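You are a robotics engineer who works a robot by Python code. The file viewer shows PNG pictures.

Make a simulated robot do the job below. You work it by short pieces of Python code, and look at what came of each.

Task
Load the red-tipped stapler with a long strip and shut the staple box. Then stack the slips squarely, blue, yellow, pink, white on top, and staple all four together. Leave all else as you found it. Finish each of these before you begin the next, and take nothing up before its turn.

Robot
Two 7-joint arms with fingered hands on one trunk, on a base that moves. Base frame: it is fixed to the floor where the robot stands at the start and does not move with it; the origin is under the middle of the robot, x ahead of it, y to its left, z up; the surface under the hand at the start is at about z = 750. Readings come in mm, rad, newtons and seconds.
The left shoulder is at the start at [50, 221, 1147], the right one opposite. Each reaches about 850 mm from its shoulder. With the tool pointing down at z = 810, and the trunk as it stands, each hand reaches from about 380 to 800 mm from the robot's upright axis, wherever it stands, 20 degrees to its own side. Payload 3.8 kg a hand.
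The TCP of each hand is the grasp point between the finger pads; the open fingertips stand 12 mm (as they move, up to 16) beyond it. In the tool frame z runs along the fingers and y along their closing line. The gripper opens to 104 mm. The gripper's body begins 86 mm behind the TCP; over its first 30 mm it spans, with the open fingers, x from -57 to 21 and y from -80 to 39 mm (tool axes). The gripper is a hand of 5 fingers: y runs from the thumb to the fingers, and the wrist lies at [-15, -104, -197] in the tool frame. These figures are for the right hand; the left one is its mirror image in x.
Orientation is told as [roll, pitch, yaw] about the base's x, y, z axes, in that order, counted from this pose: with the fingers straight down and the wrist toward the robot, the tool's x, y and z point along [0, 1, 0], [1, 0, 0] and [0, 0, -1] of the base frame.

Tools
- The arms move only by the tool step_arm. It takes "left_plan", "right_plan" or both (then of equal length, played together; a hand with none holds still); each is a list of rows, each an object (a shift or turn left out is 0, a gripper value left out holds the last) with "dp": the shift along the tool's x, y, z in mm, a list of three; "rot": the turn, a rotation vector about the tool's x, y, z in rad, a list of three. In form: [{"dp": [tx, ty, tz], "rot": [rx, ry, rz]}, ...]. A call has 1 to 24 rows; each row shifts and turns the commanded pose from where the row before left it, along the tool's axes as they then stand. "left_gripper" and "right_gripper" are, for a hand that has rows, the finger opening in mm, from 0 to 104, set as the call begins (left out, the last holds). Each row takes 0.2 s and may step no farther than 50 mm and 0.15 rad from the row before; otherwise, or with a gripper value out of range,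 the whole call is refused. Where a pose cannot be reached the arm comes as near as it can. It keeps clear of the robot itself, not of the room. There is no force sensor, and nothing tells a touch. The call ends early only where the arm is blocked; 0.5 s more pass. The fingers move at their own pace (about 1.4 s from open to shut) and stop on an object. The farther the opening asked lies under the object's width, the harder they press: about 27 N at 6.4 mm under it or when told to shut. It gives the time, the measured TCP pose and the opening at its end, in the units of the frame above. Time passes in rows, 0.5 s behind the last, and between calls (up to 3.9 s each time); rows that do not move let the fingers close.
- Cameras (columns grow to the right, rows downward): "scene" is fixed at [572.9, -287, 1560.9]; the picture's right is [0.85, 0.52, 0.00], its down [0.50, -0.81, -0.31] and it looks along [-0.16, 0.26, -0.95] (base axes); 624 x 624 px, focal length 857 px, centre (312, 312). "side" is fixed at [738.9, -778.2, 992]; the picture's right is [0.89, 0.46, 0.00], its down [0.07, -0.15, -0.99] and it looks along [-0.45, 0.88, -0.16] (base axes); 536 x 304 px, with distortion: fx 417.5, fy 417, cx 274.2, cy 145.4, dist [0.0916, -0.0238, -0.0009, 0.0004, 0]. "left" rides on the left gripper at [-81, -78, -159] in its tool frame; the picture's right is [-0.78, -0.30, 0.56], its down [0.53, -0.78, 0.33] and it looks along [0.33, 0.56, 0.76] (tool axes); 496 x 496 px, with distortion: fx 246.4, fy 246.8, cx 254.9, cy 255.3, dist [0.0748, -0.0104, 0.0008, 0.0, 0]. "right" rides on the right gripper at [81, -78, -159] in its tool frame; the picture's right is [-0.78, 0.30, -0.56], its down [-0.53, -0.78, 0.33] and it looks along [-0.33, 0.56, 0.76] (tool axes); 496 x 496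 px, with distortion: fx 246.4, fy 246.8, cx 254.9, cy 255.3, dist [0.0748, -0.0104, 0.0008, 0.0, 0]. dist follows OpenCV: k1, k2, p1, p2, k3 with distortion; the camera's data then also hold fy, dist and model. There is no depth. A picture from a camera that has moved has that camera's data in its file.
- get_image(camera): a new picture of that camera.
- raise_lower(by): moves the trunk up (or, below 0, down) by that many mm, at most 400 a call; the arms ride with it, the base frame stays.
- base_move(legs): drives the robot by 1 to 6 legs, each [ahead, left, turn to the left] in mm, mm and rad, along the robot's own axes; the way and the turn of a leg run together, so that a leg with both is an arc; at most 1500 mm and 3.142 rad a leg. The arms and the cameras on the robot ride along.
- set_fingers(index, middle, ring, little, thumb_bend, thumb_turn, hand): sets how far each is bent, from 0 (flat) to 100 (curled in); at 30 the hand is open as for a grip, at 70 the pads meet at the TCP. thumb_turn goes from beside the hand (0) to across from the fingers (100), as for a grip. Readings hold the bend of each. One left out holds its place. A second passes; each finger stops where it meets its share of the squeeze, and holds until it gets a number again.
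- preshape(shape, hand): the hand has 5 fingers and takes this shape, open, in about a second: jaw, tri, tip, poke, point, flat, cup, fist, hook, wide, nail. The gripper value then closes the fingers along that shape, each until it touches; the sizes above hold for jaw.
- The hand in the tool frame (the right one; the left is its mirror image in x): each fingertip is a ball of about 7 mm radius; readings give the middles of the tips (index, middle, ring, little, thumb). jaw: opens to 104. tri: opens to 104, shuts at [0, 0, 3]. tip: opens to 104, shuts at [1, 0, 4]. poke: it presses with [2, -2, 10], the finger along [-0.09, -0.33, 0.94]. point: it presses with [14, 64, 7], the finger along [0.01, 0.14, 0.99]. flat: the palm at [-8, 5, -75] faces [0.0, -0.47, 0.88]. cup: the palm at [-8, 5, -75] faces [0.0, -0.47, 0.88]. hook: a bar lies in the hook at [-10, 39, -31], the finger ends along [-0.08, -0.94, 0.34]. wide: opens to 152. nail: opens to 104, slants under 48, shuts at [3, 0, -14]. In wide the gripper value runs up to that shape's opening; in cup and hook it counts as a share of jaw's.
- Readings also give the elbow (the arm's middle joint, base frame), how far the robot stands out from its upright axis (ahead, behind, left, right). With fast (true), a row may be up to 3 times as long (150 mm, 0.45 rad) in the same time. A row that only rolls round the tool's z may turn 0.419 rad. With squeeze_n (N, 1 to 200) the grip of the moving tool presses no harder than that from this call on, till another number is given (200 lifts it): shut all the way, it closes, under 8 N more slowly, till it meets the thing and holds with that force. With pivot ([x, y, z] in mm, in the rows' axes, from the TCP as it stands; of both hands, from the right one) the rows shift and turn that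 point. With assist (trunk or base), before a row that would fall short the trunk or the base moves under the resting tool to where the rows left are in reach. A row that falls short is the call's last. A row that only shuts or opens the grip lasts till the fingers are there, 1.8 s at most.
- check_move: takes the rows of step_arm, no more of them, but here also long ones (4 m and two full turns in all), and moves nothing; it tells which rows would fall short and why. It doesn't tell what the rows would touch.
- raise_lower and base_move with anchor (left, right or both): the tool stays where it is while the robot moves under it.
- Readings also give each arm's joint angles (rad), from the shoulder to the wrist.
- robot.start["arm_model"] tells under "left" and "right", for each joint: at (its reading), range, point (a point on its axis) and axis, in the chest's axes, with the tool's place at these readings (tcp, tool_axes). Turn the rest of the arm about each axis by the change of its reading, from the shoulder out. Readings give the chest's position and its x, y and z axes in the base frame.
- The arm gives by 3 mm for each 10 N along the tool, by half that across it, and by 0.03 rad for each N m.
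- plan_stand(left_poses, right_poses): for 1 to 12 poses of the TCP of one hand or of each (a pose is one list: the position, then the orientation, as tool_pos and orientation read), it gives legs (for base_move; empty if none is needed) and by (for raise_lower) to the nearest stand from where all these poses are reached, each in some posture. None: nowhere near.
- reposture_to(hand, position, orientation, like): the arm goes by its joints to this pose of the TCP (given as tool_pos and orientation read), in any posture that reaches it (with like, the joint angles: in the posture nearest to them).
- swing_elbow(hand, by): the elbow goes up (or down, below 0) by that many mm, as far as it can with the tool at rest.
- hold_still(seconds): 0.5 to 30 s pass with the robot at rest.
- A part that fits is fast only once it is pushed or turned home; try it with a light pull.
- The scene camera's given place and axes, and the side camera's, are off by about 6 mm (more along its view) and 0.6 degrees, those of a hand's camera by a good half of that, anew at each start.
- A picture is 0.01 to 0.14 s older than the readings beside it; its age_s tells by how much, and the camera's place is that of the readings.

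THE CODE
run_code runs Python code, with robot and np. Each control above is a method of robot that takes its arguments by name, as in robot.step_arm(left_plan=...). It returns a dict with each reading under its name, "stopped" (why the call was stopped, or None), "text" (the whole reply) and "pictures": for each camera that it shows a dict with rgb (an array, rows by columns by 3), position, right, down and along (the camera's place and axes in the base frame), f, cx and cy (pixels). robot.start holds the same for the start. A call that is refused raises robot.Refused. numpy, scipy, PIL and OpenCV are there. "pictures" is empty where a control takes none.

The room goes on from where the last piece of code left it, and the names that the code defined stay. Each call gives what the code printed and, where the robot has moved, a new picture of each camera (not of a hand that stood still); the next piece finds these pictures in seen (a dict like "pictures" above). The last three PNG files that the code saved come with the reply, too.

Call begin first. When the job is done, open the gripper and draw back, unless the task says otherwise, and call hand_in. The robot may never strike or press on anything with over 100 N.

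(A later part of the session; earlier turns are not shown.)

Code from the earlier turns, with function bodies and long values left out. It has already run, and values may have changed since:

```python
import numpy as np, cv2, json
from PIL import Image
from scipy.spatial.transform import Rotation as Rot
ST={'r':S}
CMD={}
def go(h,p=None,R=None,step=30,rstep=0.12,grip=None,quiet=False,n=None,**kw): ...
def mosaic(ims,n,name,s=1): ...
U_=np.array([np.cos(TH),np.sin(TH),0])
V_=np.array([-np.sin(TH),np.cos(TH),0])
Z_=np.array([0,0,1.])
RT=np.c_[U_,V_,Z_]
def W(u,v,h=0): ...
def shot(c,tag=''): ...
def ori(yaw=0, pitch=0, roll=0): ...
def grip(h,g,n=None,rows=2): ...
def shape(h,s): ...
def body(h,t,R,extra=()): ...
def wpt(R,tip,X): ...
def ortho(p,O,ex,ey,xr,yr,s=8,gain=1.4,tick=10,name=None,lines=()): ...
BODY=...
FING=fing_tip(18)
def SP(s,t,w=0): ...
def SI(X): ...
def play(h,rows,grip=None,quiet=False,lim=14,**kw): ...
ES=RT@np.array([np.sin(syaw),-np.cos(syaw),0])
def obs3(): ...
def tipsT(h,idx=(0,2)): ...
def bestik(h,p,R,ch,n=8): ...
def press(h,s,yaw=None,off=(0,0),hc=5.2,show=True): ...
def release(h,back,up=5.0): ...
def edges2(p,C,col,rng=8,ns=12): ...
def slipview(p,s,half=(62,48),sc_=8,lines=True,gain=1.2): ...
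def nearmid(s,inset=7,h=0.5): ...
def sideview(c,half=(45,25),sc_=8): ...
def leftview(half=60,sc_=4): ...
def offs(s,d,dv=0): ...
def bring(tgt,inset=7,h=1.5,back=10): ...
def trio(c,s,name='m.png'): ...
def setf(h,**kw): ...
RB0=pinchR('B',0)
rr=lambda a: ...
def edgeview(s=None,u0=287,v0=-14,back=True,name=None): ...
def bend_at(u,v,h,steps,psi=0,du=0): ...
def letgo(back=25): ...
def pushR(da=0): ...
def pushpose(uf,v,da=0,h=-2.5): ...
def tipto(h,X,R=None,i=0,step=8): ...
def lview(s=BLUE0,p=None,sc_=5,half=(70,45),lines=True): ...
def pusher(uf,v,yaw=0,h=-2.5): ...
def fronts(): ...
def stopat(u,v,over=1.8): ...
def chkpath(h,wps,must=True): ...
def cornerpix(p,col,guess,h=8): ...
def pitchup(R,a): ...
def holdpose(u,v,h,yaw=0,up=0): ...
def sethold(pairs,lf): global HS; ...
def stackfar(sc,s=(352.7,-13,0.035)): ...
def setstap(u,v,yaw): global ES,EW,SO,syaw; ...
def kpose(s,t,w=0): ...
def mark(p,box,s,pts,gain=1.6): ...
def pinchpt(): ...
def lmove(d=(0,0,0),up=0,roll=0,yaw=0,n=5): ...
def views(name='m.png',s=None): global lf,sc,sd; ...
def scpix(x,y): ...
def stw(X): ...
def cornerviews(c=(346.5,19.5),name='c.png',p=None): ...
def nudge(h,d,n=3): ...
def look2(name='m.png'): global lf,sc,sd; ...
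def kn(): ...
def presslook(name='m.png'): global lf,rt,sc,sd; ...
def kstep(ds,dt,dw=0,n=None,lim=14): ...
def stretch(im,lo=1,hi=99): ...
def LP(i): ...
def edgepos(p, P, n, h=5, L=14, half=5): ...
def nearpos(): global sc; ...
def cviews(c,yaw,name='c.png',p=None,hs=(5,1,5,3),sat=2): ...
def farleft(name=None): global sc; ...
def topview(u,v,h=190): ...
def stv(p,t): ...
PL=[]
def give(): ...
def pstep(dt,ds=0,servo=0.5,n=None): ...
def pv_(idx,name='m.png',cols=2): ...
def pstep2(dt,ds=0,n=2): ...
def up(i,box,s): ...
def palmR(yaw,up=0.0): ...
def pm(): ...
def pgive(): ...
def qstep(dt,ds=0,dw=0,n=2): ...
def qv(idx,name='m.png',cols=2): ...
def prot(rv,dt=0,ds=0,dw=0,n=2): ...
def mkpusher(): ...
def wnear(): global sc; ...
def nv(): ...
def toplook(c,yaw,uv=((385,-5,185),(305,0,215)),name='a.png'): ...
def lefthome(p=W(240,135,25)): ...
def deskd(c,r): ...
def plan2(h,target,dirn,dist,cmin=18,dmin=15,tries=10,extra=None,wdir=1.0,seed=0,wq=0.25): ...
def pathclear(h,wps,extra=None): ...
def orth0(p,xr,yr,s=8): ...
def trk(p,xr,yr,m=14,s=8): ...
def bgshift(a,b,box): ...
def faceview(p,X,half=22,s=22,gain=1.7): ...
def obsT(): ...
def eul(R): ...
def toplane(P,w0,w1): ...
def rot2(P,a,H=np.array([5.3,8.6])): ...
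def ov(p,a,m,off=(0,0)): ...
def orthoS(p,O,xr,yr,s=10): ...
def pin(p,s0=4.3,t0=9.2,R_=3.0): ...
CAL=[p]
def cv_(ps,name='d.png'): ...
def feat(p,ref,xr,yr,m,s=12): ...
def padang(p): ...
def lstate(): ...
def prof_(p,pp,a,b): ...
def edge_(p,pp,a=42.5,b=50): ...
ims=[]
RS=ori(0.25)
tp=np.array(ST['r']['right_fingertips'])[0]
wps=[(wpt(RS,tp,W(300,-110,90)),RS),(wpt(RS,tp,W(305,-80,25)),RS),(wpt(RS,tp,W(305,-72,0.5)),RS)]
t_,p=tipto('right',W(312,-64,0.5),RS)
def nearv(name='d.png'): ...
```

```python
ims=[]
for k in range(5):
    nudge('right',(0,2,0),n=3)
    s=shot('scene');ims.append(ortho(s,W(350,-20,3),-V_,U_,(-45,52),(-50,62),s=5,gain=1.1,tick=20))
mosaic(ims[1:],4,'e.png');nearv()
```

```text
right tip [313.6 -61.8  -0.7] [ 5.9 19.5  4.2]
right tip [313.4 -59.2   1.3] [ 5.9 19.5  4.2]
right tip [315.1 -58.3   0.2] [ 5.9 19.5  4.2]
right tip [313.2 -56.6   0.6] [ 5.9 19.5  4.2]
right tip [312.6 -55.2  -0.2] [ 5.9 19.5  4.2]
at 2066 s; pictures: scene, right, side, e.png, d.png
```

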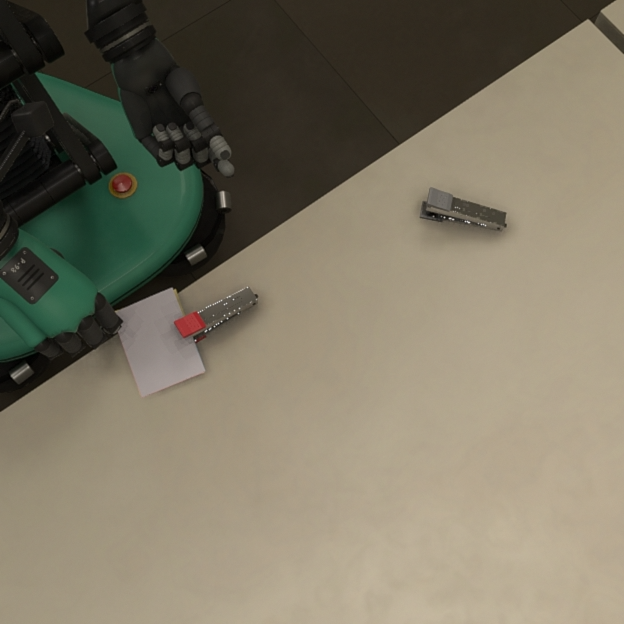

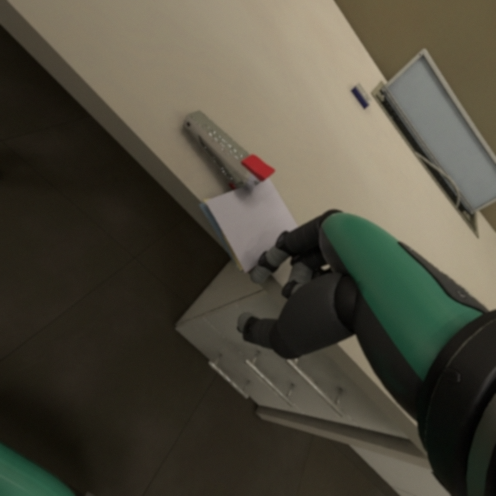

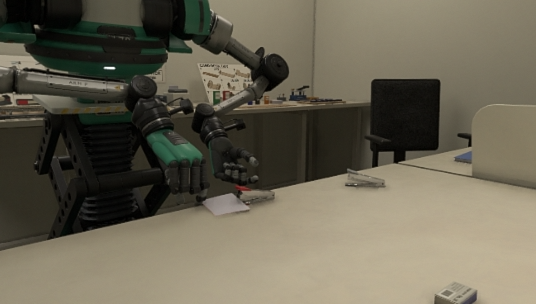

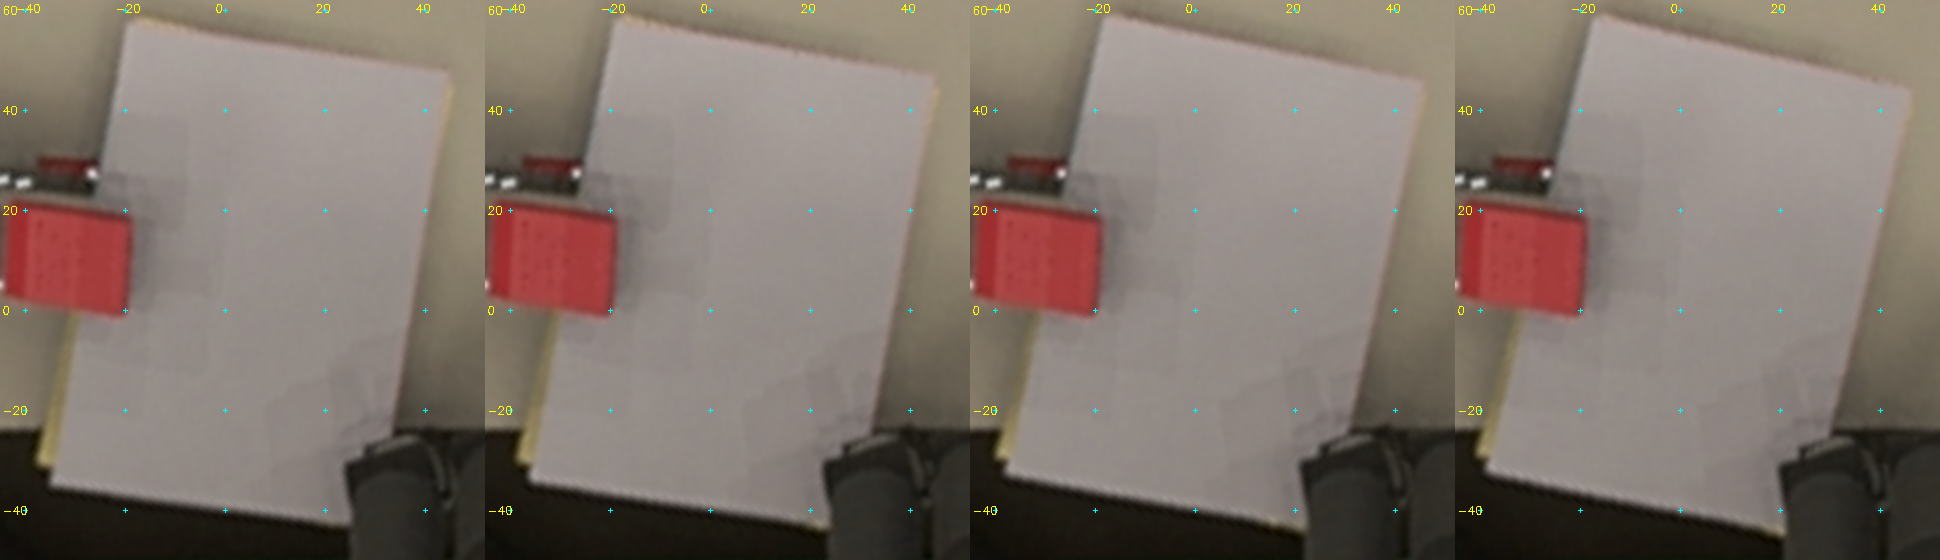

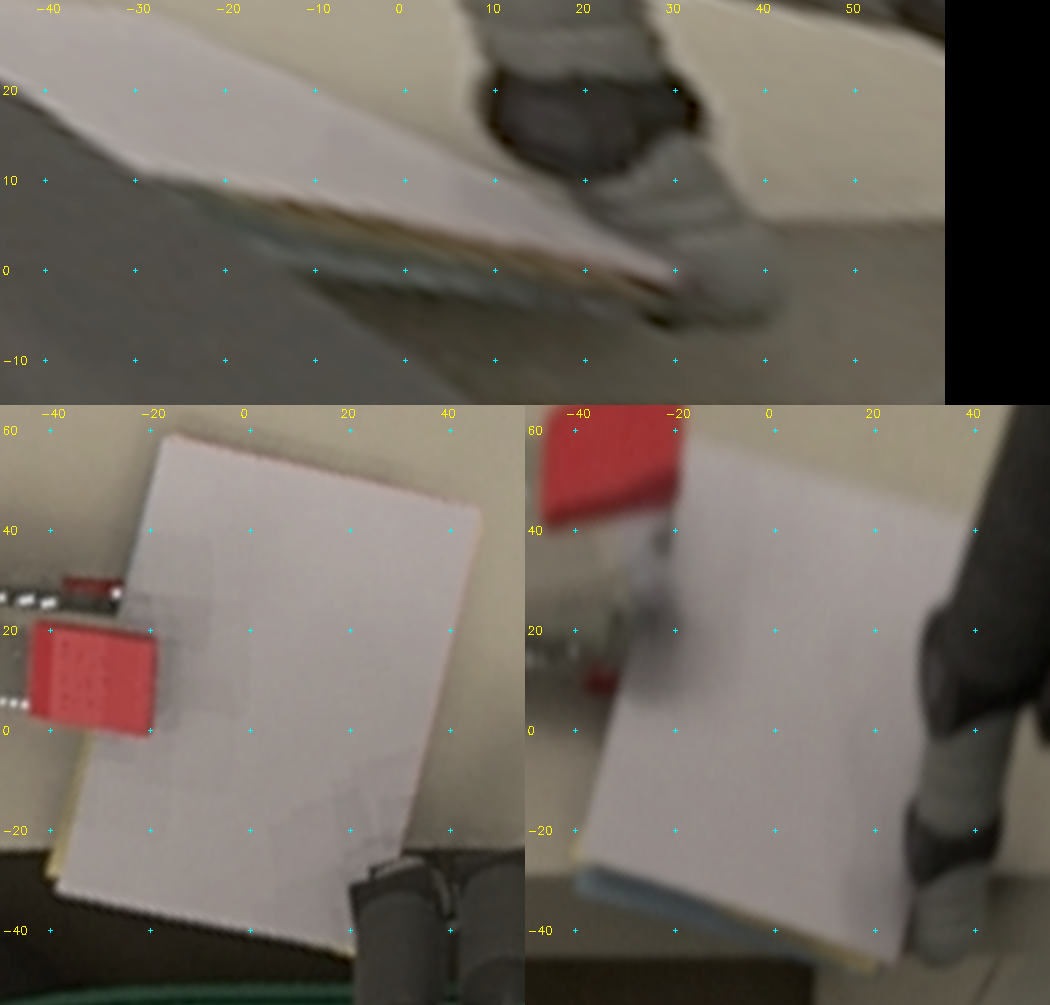

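```python
go('right',CMD['right'][0]-V_*12,quiet=True,n=4)
go('right',CMD['right'][0]-U_*25+Z_*50,quiet=True,step=15)
shape('right','tip');grip('right',80,30,rows=8)
RJ=ori(np.pi/2-0.2)
wps=[(W(290,-15,55),RJ),(W(288,-8,1),RJ)]
pathclear('right',wps);chkpath('right',wps)
for p_,R_ in wps: go('right',p_,R_,quiet=True,step=15)
wl=[(W(225,95,-45),RB0)];pathclear('left',wl);chkpath('left',wl);go('left',*wl[0],quiet=True,step=15)
t_,p=tipsT('right',(0,4));print(t_)
def jogv(name='d.png',u=314):
    l=shot('left');s=shot('scene');r=shot('right')
    a=ortho(l,W(u,-12,0),-V_,Z_,(-60,60),(-14,30),s=10,gain=1.8,tick=10)
    b=ortho(s,W(340,-12,3),-V_,U_,(-60,60),(-60,75),s=5,gain=1.2,tick=20)
    c=ortho(r,W(340,-12,2),-V_,U_,(-60,60),(-60,75),s=5,gain=1.3,tick=20)
    Image.fromarray(np.vstack([a,np.hstack([b,c])])).save(name)
jogv()
```

```text
right gap 80.8 tips [[-0.2, 46.6, 4.2], [-9.3, -4.2, -46.9], [-24.9, -7.6, -56.6], [-36.0, -8.5, -62.7], [-0.4, -48.1, 3.0]] bend [39.0, 93.0, 95.0, 96.0, 39.0, 99.0]
 leg ikerr 0.0 margin 0.39 other 119 desk 53 obs 37 [ 1.14  0.58 -1.32  1.75  1.28 -0.95 -0.31]
 leg ikerr 0.0 margin 0.81 other 97 desk 23 obs 7 [ 1.03  0.52 -1.32  1.65  1.21 -0.89 -0.37]
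5 every row is in reach
 leg ikerr 0.0 margin 0.29 other 94 desk 77 obs 115 [ 0.38  0.84 -1.4   2.04 -0.61 -1.18 -1.46]
2 every row is in reach
[[300.8  36.4  -3.1]
 [281.6 -56.3  -1.9]]
at 2078 s; pictures: scene, right, left, side, d.png
```

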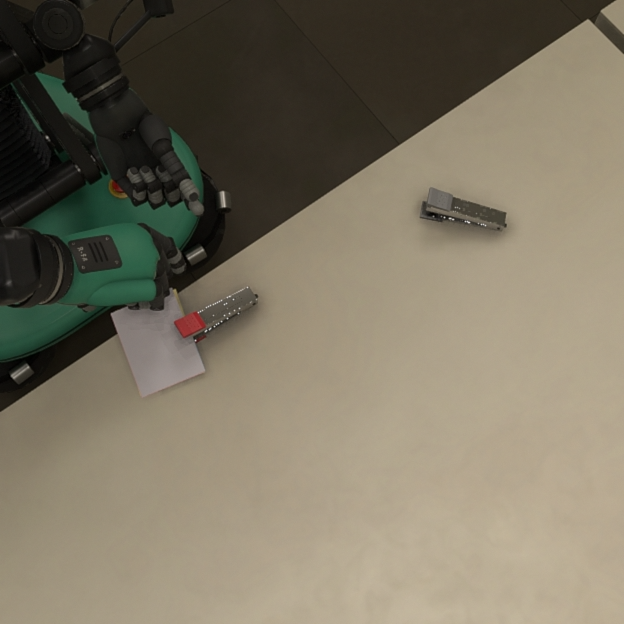

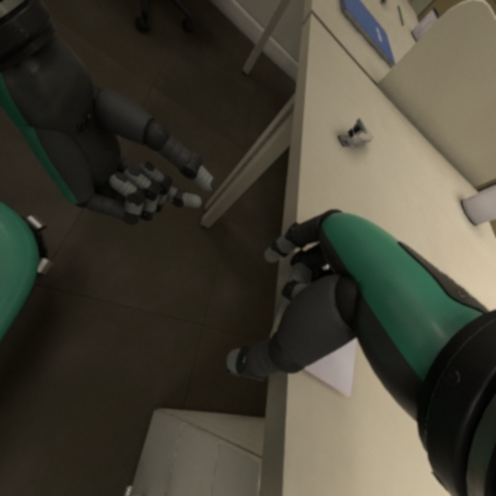

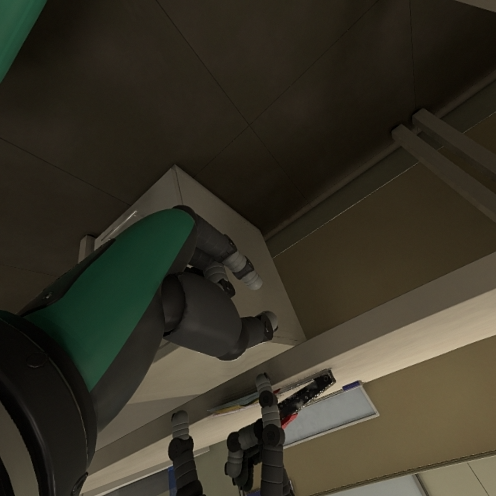

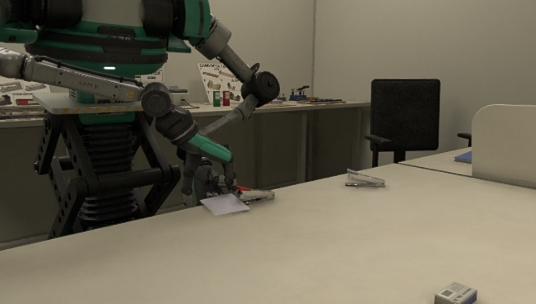

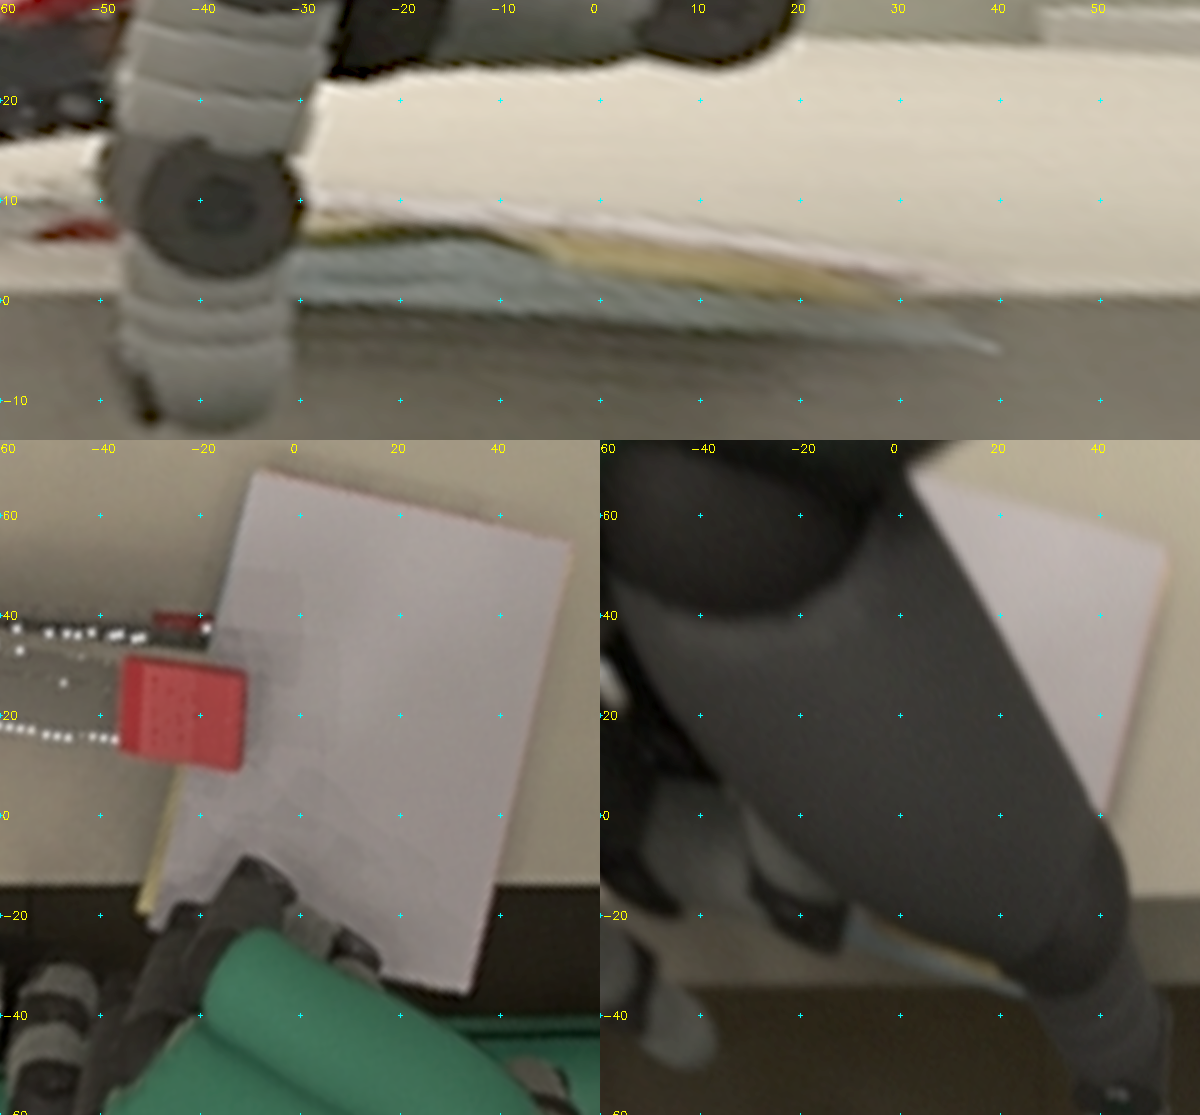

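```python
grip('right',76,6,rows=6)
def RJy(y): return Rot.from_rotvec(-0.1*V_).as_matrix()@ori(np.pi/2+y)
t_,p=tipto('right',W(303,33,1.5),RJy(-0.11),step=8);print(tipsT('right',(0,4))[0])
t_,p=tipto('right',W(316.5,32,1.5),RJy(-0.11),step=4);print(tipsT('right',(0,4))[0])
wl=[(W(215,45,-50),RB0)];pathclear('left',wl);chkpath('left',wl);go('left',*wl[0],quiet=True,step=15)
jogv()
```

```text
right gap 76.7 tips [[0.2, 45.2, 4.0], [-9.3, -4.2, -46.9], [-24.2, -7.4, -55.5], [-36.4, -8.3, -61.3], [0.2, -46.0, 2.0]] bend [40.0, 93.0, 95.0, 96.0, 40.0, 100.0]
[[302.4  32.9   2.8]
 [292.2 -57.8   3.8]]
[[316.   30.4   0.8]
 [305.9 -60.2   1.9]]
 leg ikerr 0.0 margin 0.51 other 99 desk 93 obs 101 [ 0.41  0.69 -1.47  1.97 -0.62 -1.28 -1.47]
1 every row is in reach
at 2087 s; pictures: scene, right, left, side, d.png
```

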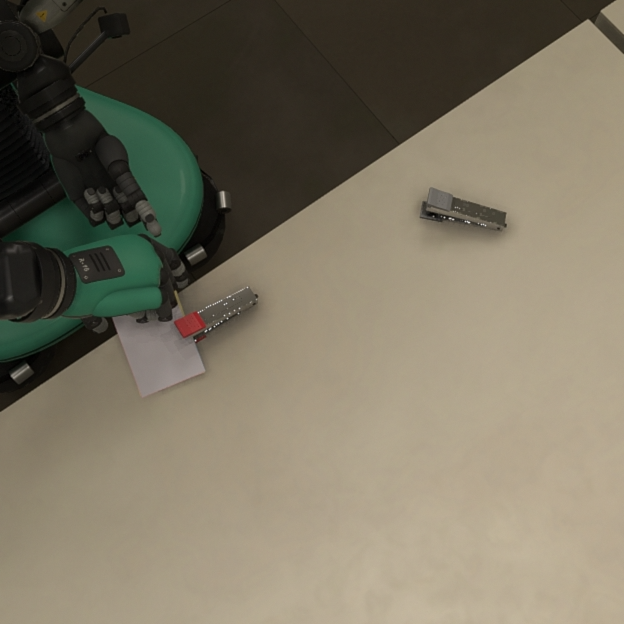

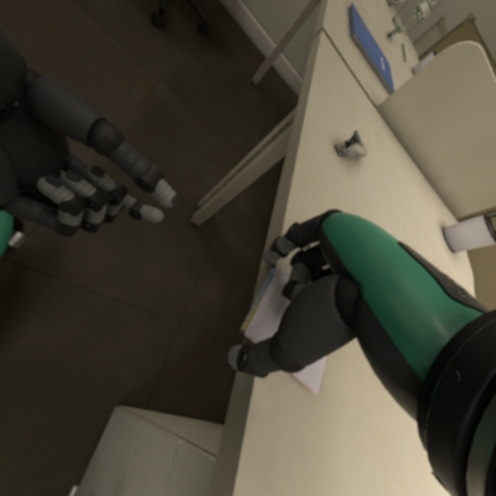

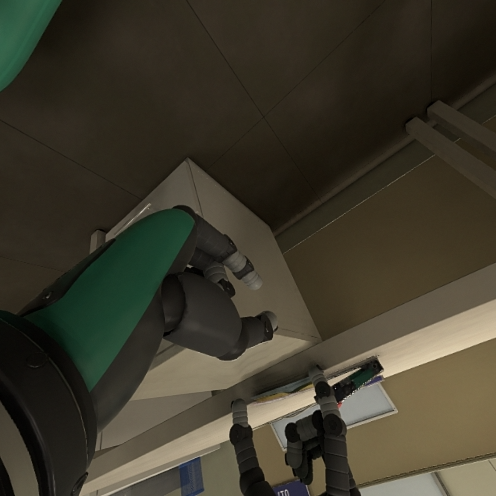

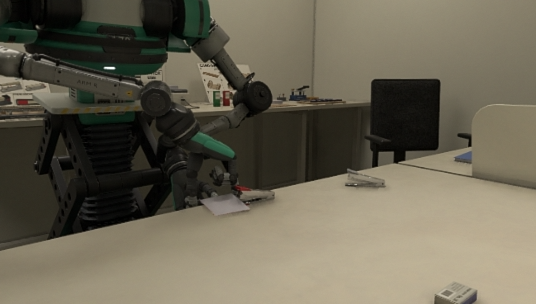

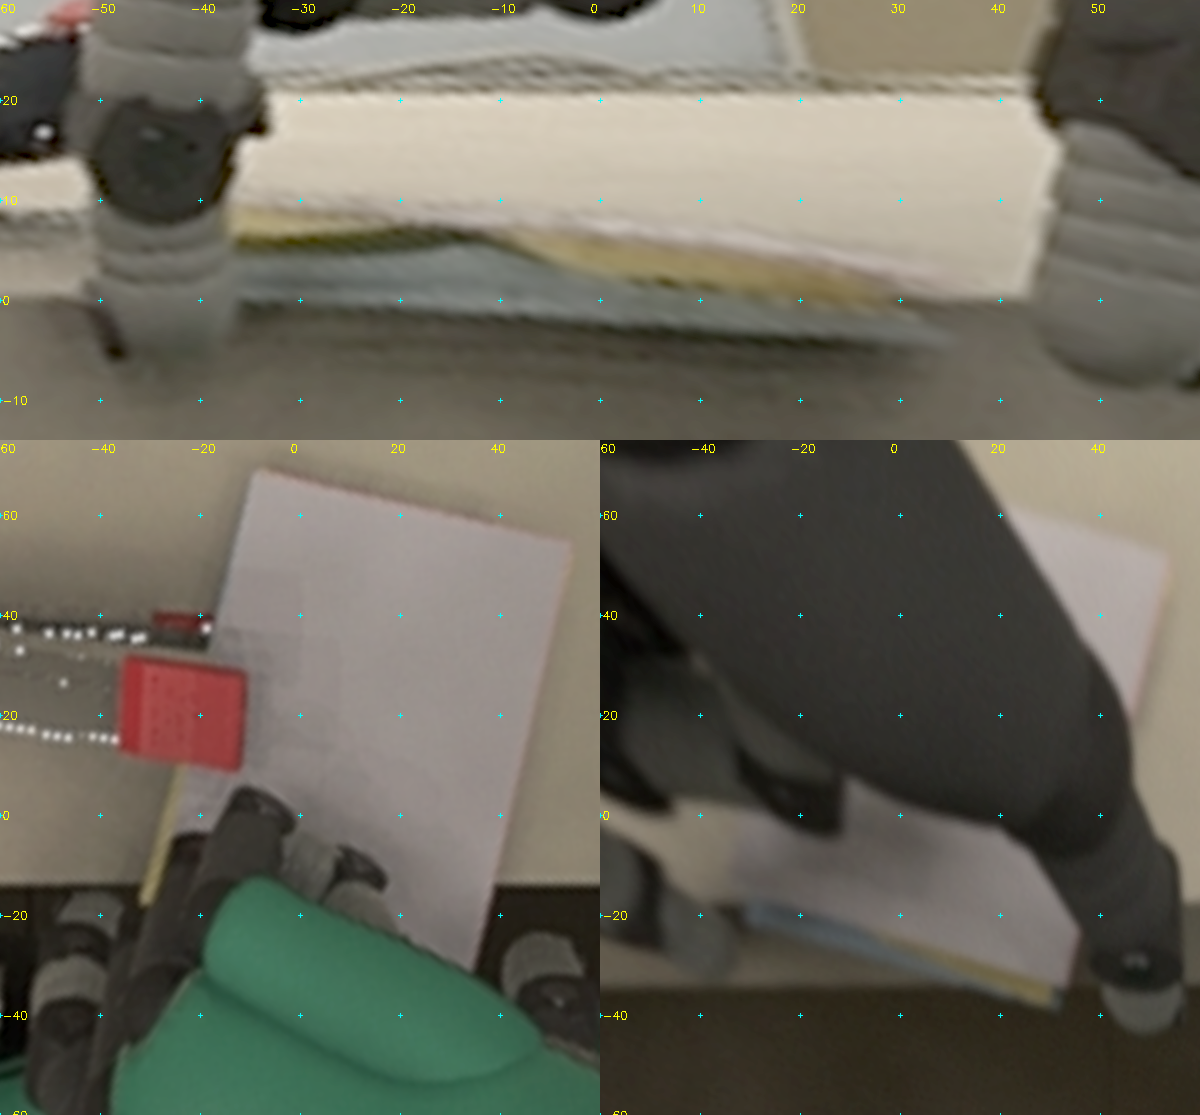

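```python
def RJy(y): return Rot.from_rotvec(0.04*U_).as_matrix()@Rot.from_rotvec(-0.1*V_).as_matrix()@ori(np.pi/2+y)
t_,p=tipto('right',W(317.3,32,1.5),RJy(-0.085),step=4);print(tipsT('right',(0,4))[0])
grip('right',71,6,rows=6);print(tipsT('right',(0,4))[0]);jogv('e.png')
grip('right',67,6,rows=6);print(tipsT('right',(0,4))[0]);jogv()
```

```text
[[318.4  33.    0.2]
 [310.5 -57.8  -2.6]]
right gap 72.2 tips [[-0.8, 42.3, 4.1], [-9.3, -4.2, -46.9], [-24.9, -7.0, -56.5], [-36.7, -8.2, -61.9], [-0.2, -43.9, 3.1]] bend [43.0, 93.0, 95.0, 96.0, 42.0, 100.0]
[[319.4  29.8  -0.1]
 [311.3 -56.   -3.6]]
right gap 70.1 tips [[0.4, 39.8, 3.8], [-9.3, -4.2, -46.9], [-24.2, -6.9, -55.1], [-36.0, -8.2, -62.1], [0.0, -41.1, 2.9]] bend [44.0, 93.0, 95.0, 96.0, 42.0, 100.0]
[[317.9  27.4  -0. ]
 [311.3 -53.2  -3.2]]
at 2093 s; pictures: scene, right, left, side, e.png, d.png
```

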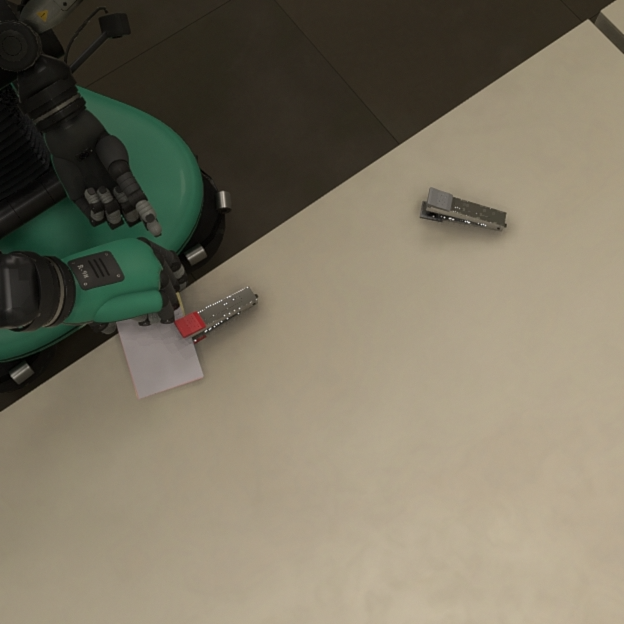

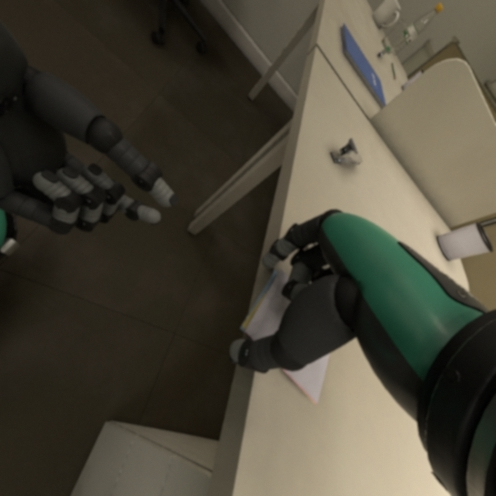

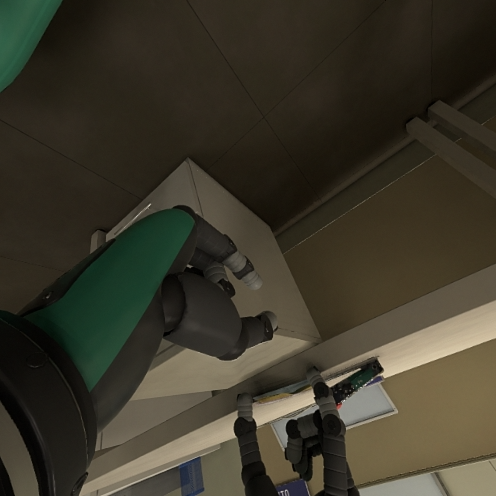

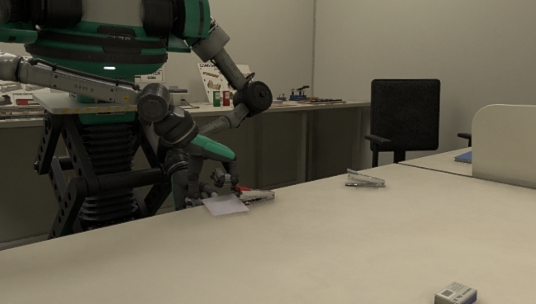

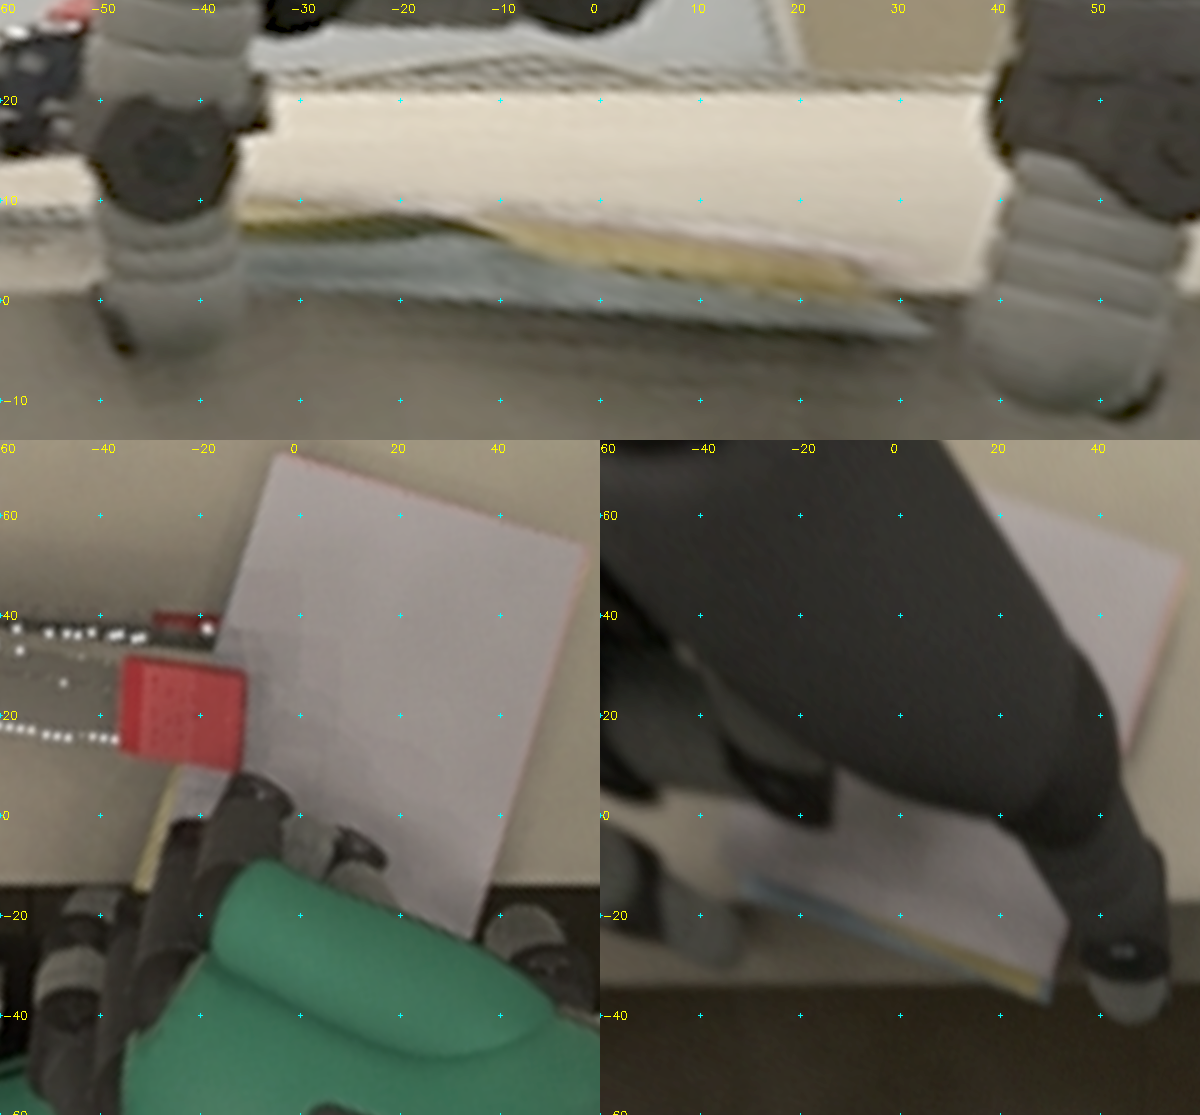

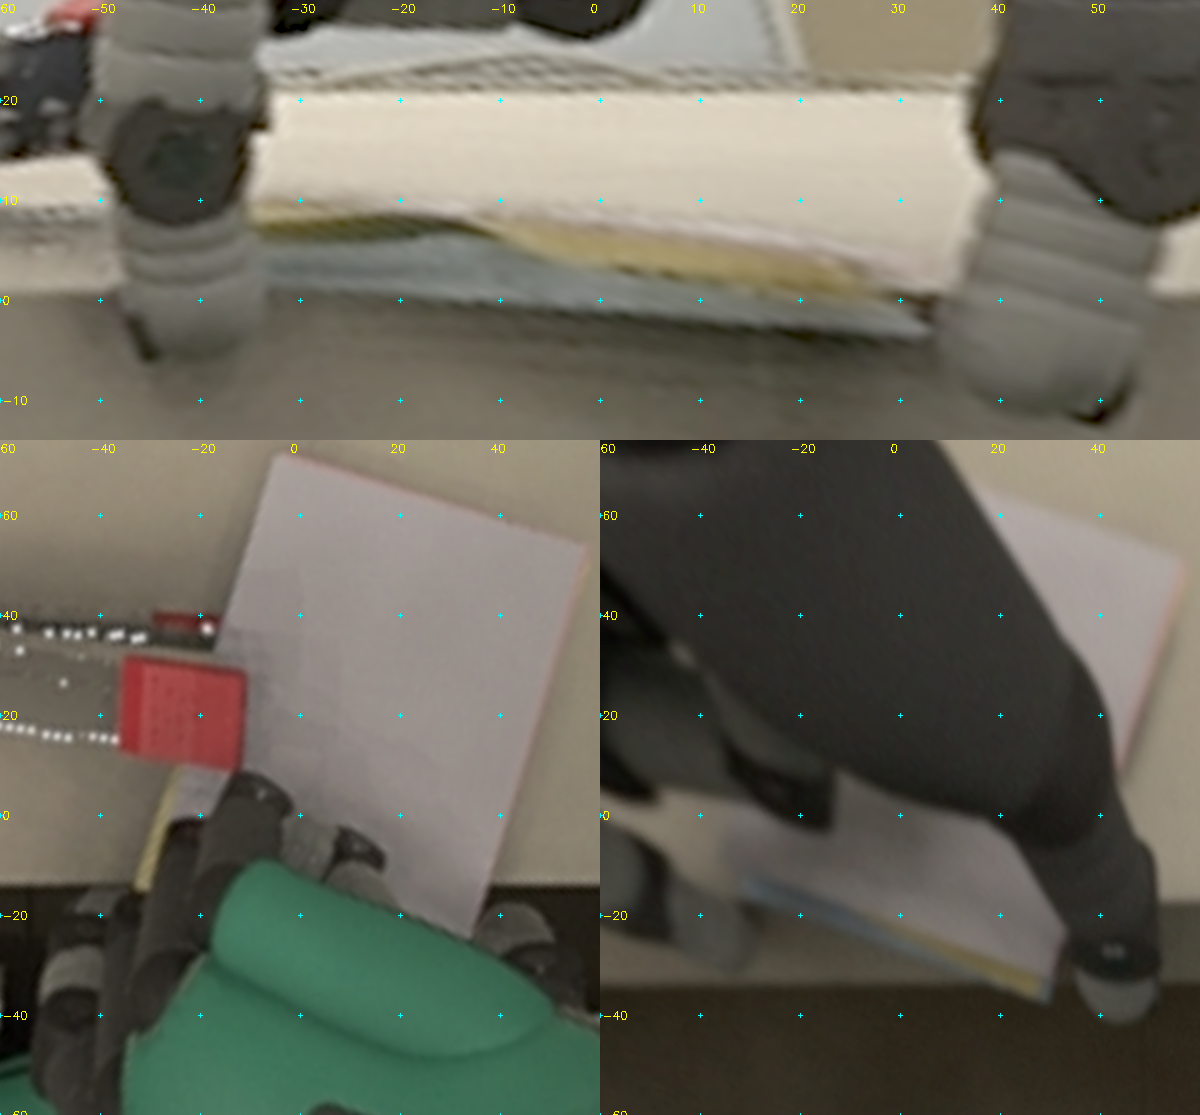

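```python
grip('right',78,10,rows=6);print(tipsT('right',(0,4))[0])
def RJ2(y,r=0.135,p=0.22): return Rot.from_rotvec(r*U_).as_matrix()@Rot.from_rotvec(-p*V_).as_matrix()@ori(np.pi/2+y)
tp=np.array(ST['r']['right_fingertips'])
R_=RJ2(-0.2);d=RT.T@R_@(tp[4]-tp[0]);print('thumb rel',d)
P_=wpt(R_,tp[0],W(331,34,9.5));c,r=body('right',P_,R_,FING[20:]);Tc=np.array([SI(x) for x in c[len(BODY):]]);print(np.c_[Tc,r[len(BODY):]][[3,4,10,11,17,18]])
go('right',wpt(R_,tp[0],W(315,34,10)),R_,quiet=True,n=6);print(tipsT('right',(0,4))[0])
go('right',P_,R_,quiet=True,n=6);print(tipsT('right',(0,4))[0]);jogv(u=322)
```

```text
right gap 78.6 tips [[0.3, 46.4, 4.3], [-9.3, -4.2, -46.9], [-24.2, -6.9, -55.1], [-36.0, -8.2, -62.1], [0.1, -46.9, 4.0]] bend [40.0, 93.0, 95.0, 96.0, 38.0, 99.0]
[[318.5  33.9  -0.2]
 [310.7 -59.   -4.6]]
thumb rel [-17.963 -90.148 -15.988]
[[ 68.2   41.   -37.7    9.  ]
 [ 82.4   39.1  -40.6    8.75]
 [ 77.9   47.4  -23.2    9.  ]
 [ 91.5   46.2  -26.6    8.75]
 [ 92.3   59.5  -10.6    9.  ]
 [101.7   58.2  -14.8    8.75]]
[[315.2  34.7   9.8]
 [297.2 -55.5  -5.8]]
[[333.3  35.3   9.2]
 [315.2 -54.9  -6.4]]
at 2097 s; pictures: scene, right, side, d.png
```

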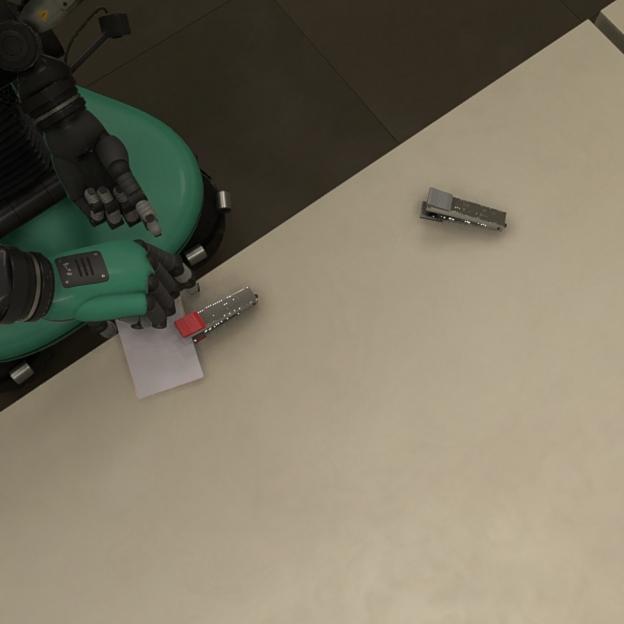

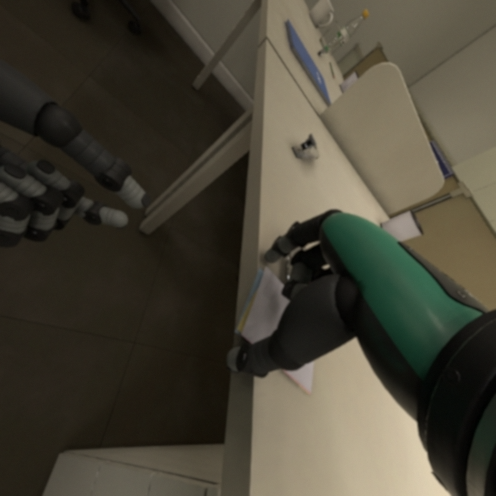

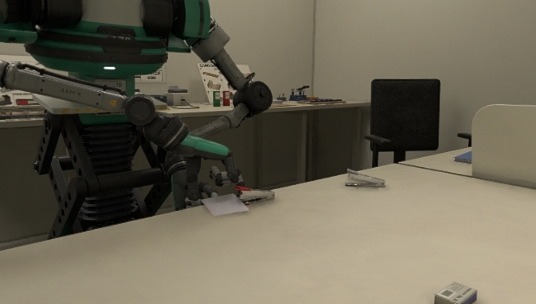

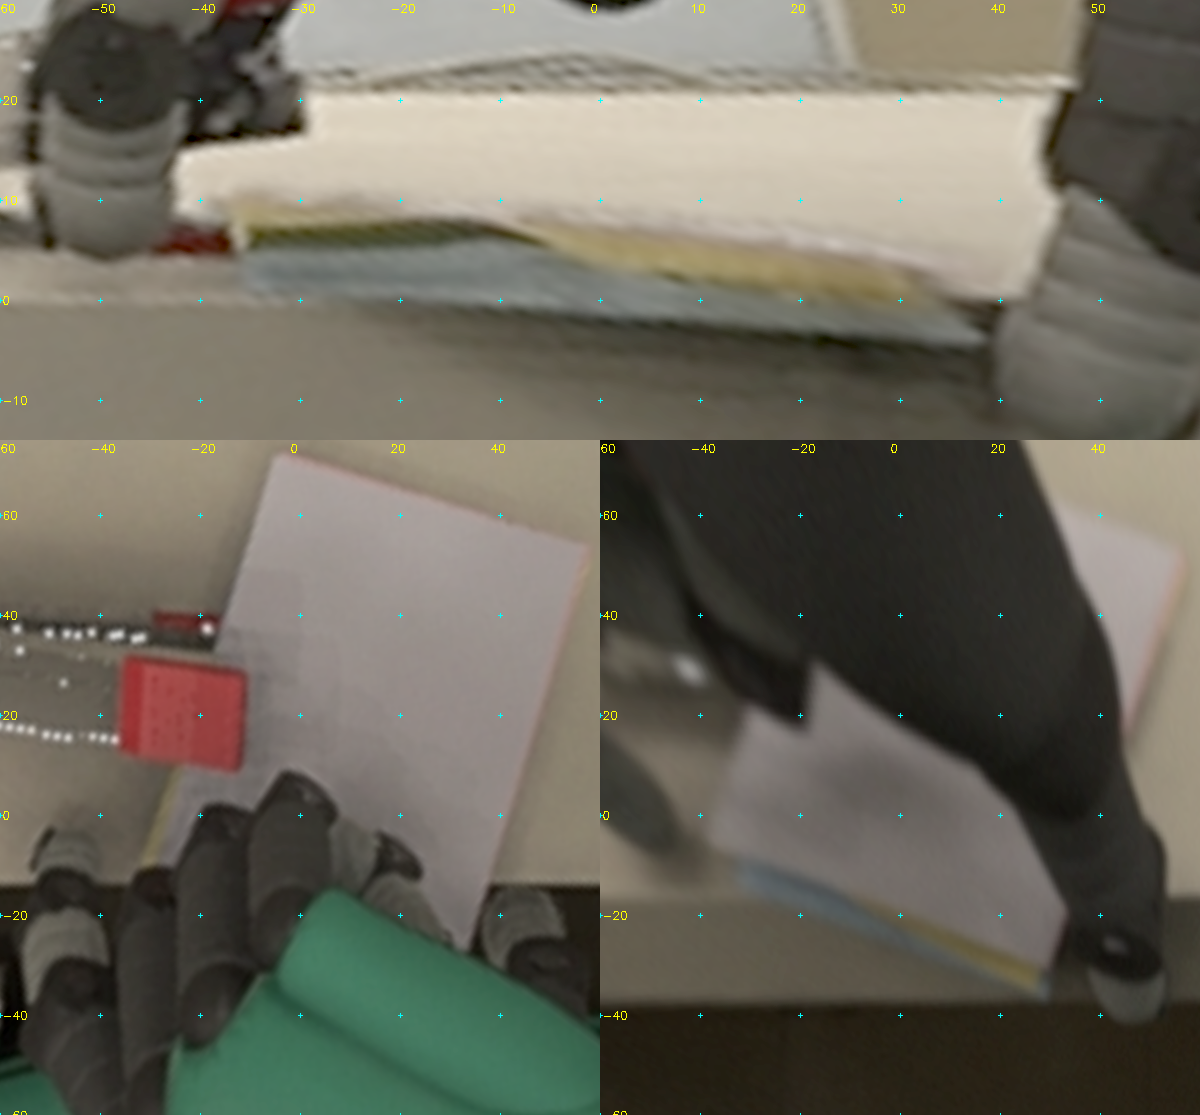

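```python
tp=np.array(ST['r']['right_fingertips']);R_=RJ2(-0.2,r=0.055)
t_,p=tipto('right',W(313.5,-56.5,0.5),R_,i=4,step=3);print(tipsT('right',(0,4))[0])
grip_n=play('right',[{'dp':[0,0,0]}],quiet=True,squeeze_n=12)
for b in(43,45):
    setf('right',index=b);print(b,tipsT('right',(0,4))[0].tolist(),ST['r']['right_bend'])
jogv(u=322)
```

```text
[[330.4  34.8   9.6]
 [312.4 -56.3   1. ]]
43 [[323.9, 32.2, 8.2], [312.5, -56.1, 0.9]] [43.0, 93.0, 95.0, 96.0, 38.0, 99.0]
45 [[323.3, 29.0, 7.9], [312.5, -56.1, 0.9]] [45.0, 93.0, 95.0, 96.0, 38.0, 99.0]
at 2103 s; pictures: scene, right, side, d.png
```

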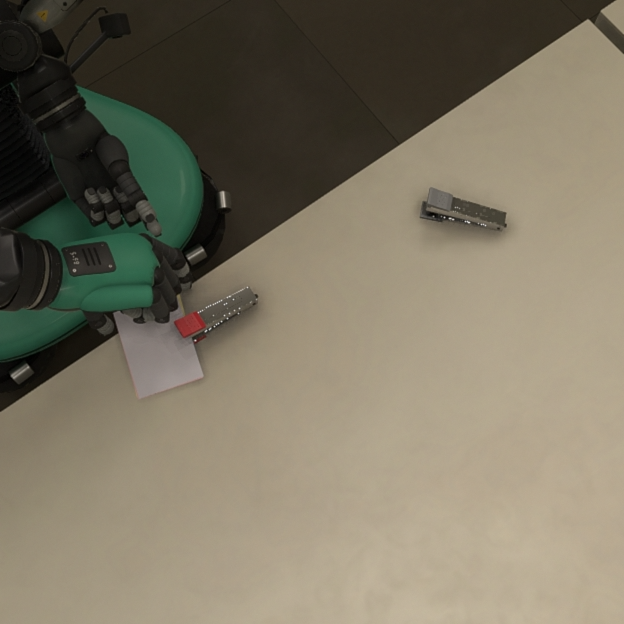

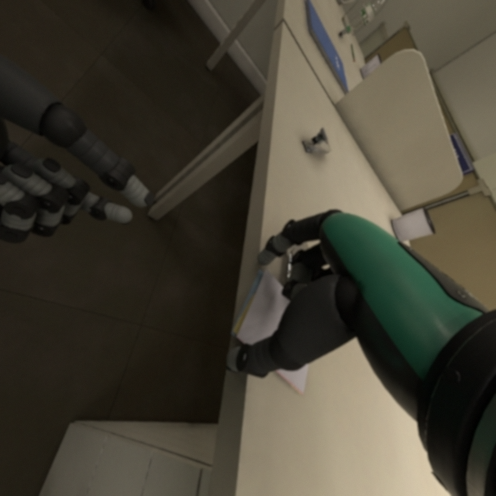

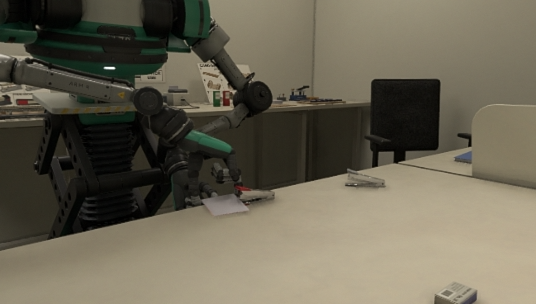

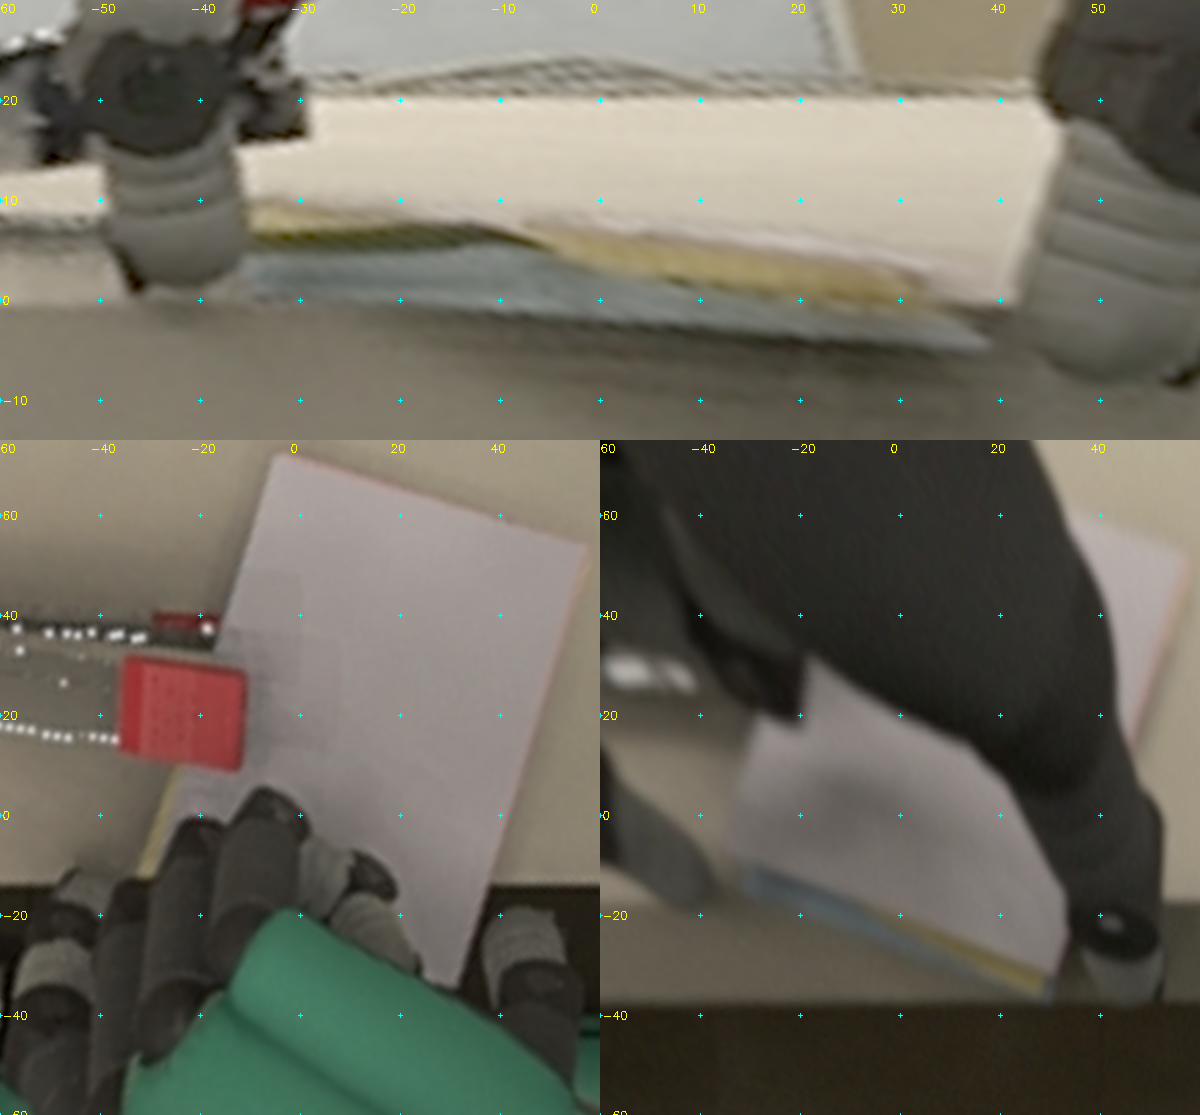

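```python
R_=RJ2(-0.3,r=0.045)
tp=np.array(ST['r']['right_fingertips']);print('rel',RT.T@R_@(tp[0]-tp[4]))
go('right',CMD['right'][0]+Z_*1.5,quiet=True,n=2)
p0,Ra=CMD['right'];th=p0+Ra@tp[4]
go('right',wpt(R_,tp[4],th),R_,quiet=True,n=5);print(tipsT('right',(0,4))[0].tolist())
t_=tipsT('right',(0,4))[0]
go('right',CMD['right'][0]+RT@np.array([313.2-t_[1][0],-54.8-t_[1][1],8.2-t_[0][2]]),quiet=True,n=4);print(tipsT('right',(0,4))[0].tolist())
jogv(u=322)
```

```text
rel [19.179 83.559  8.056]
[[331.0, 28.2, 10.8], [311.6, -55.3, 3.2]]
[[334.4, 29.0, 8.9], [315.1, -54.6, 1.2]]
at 2106 s; pictures: scene, right, side, d.png
```

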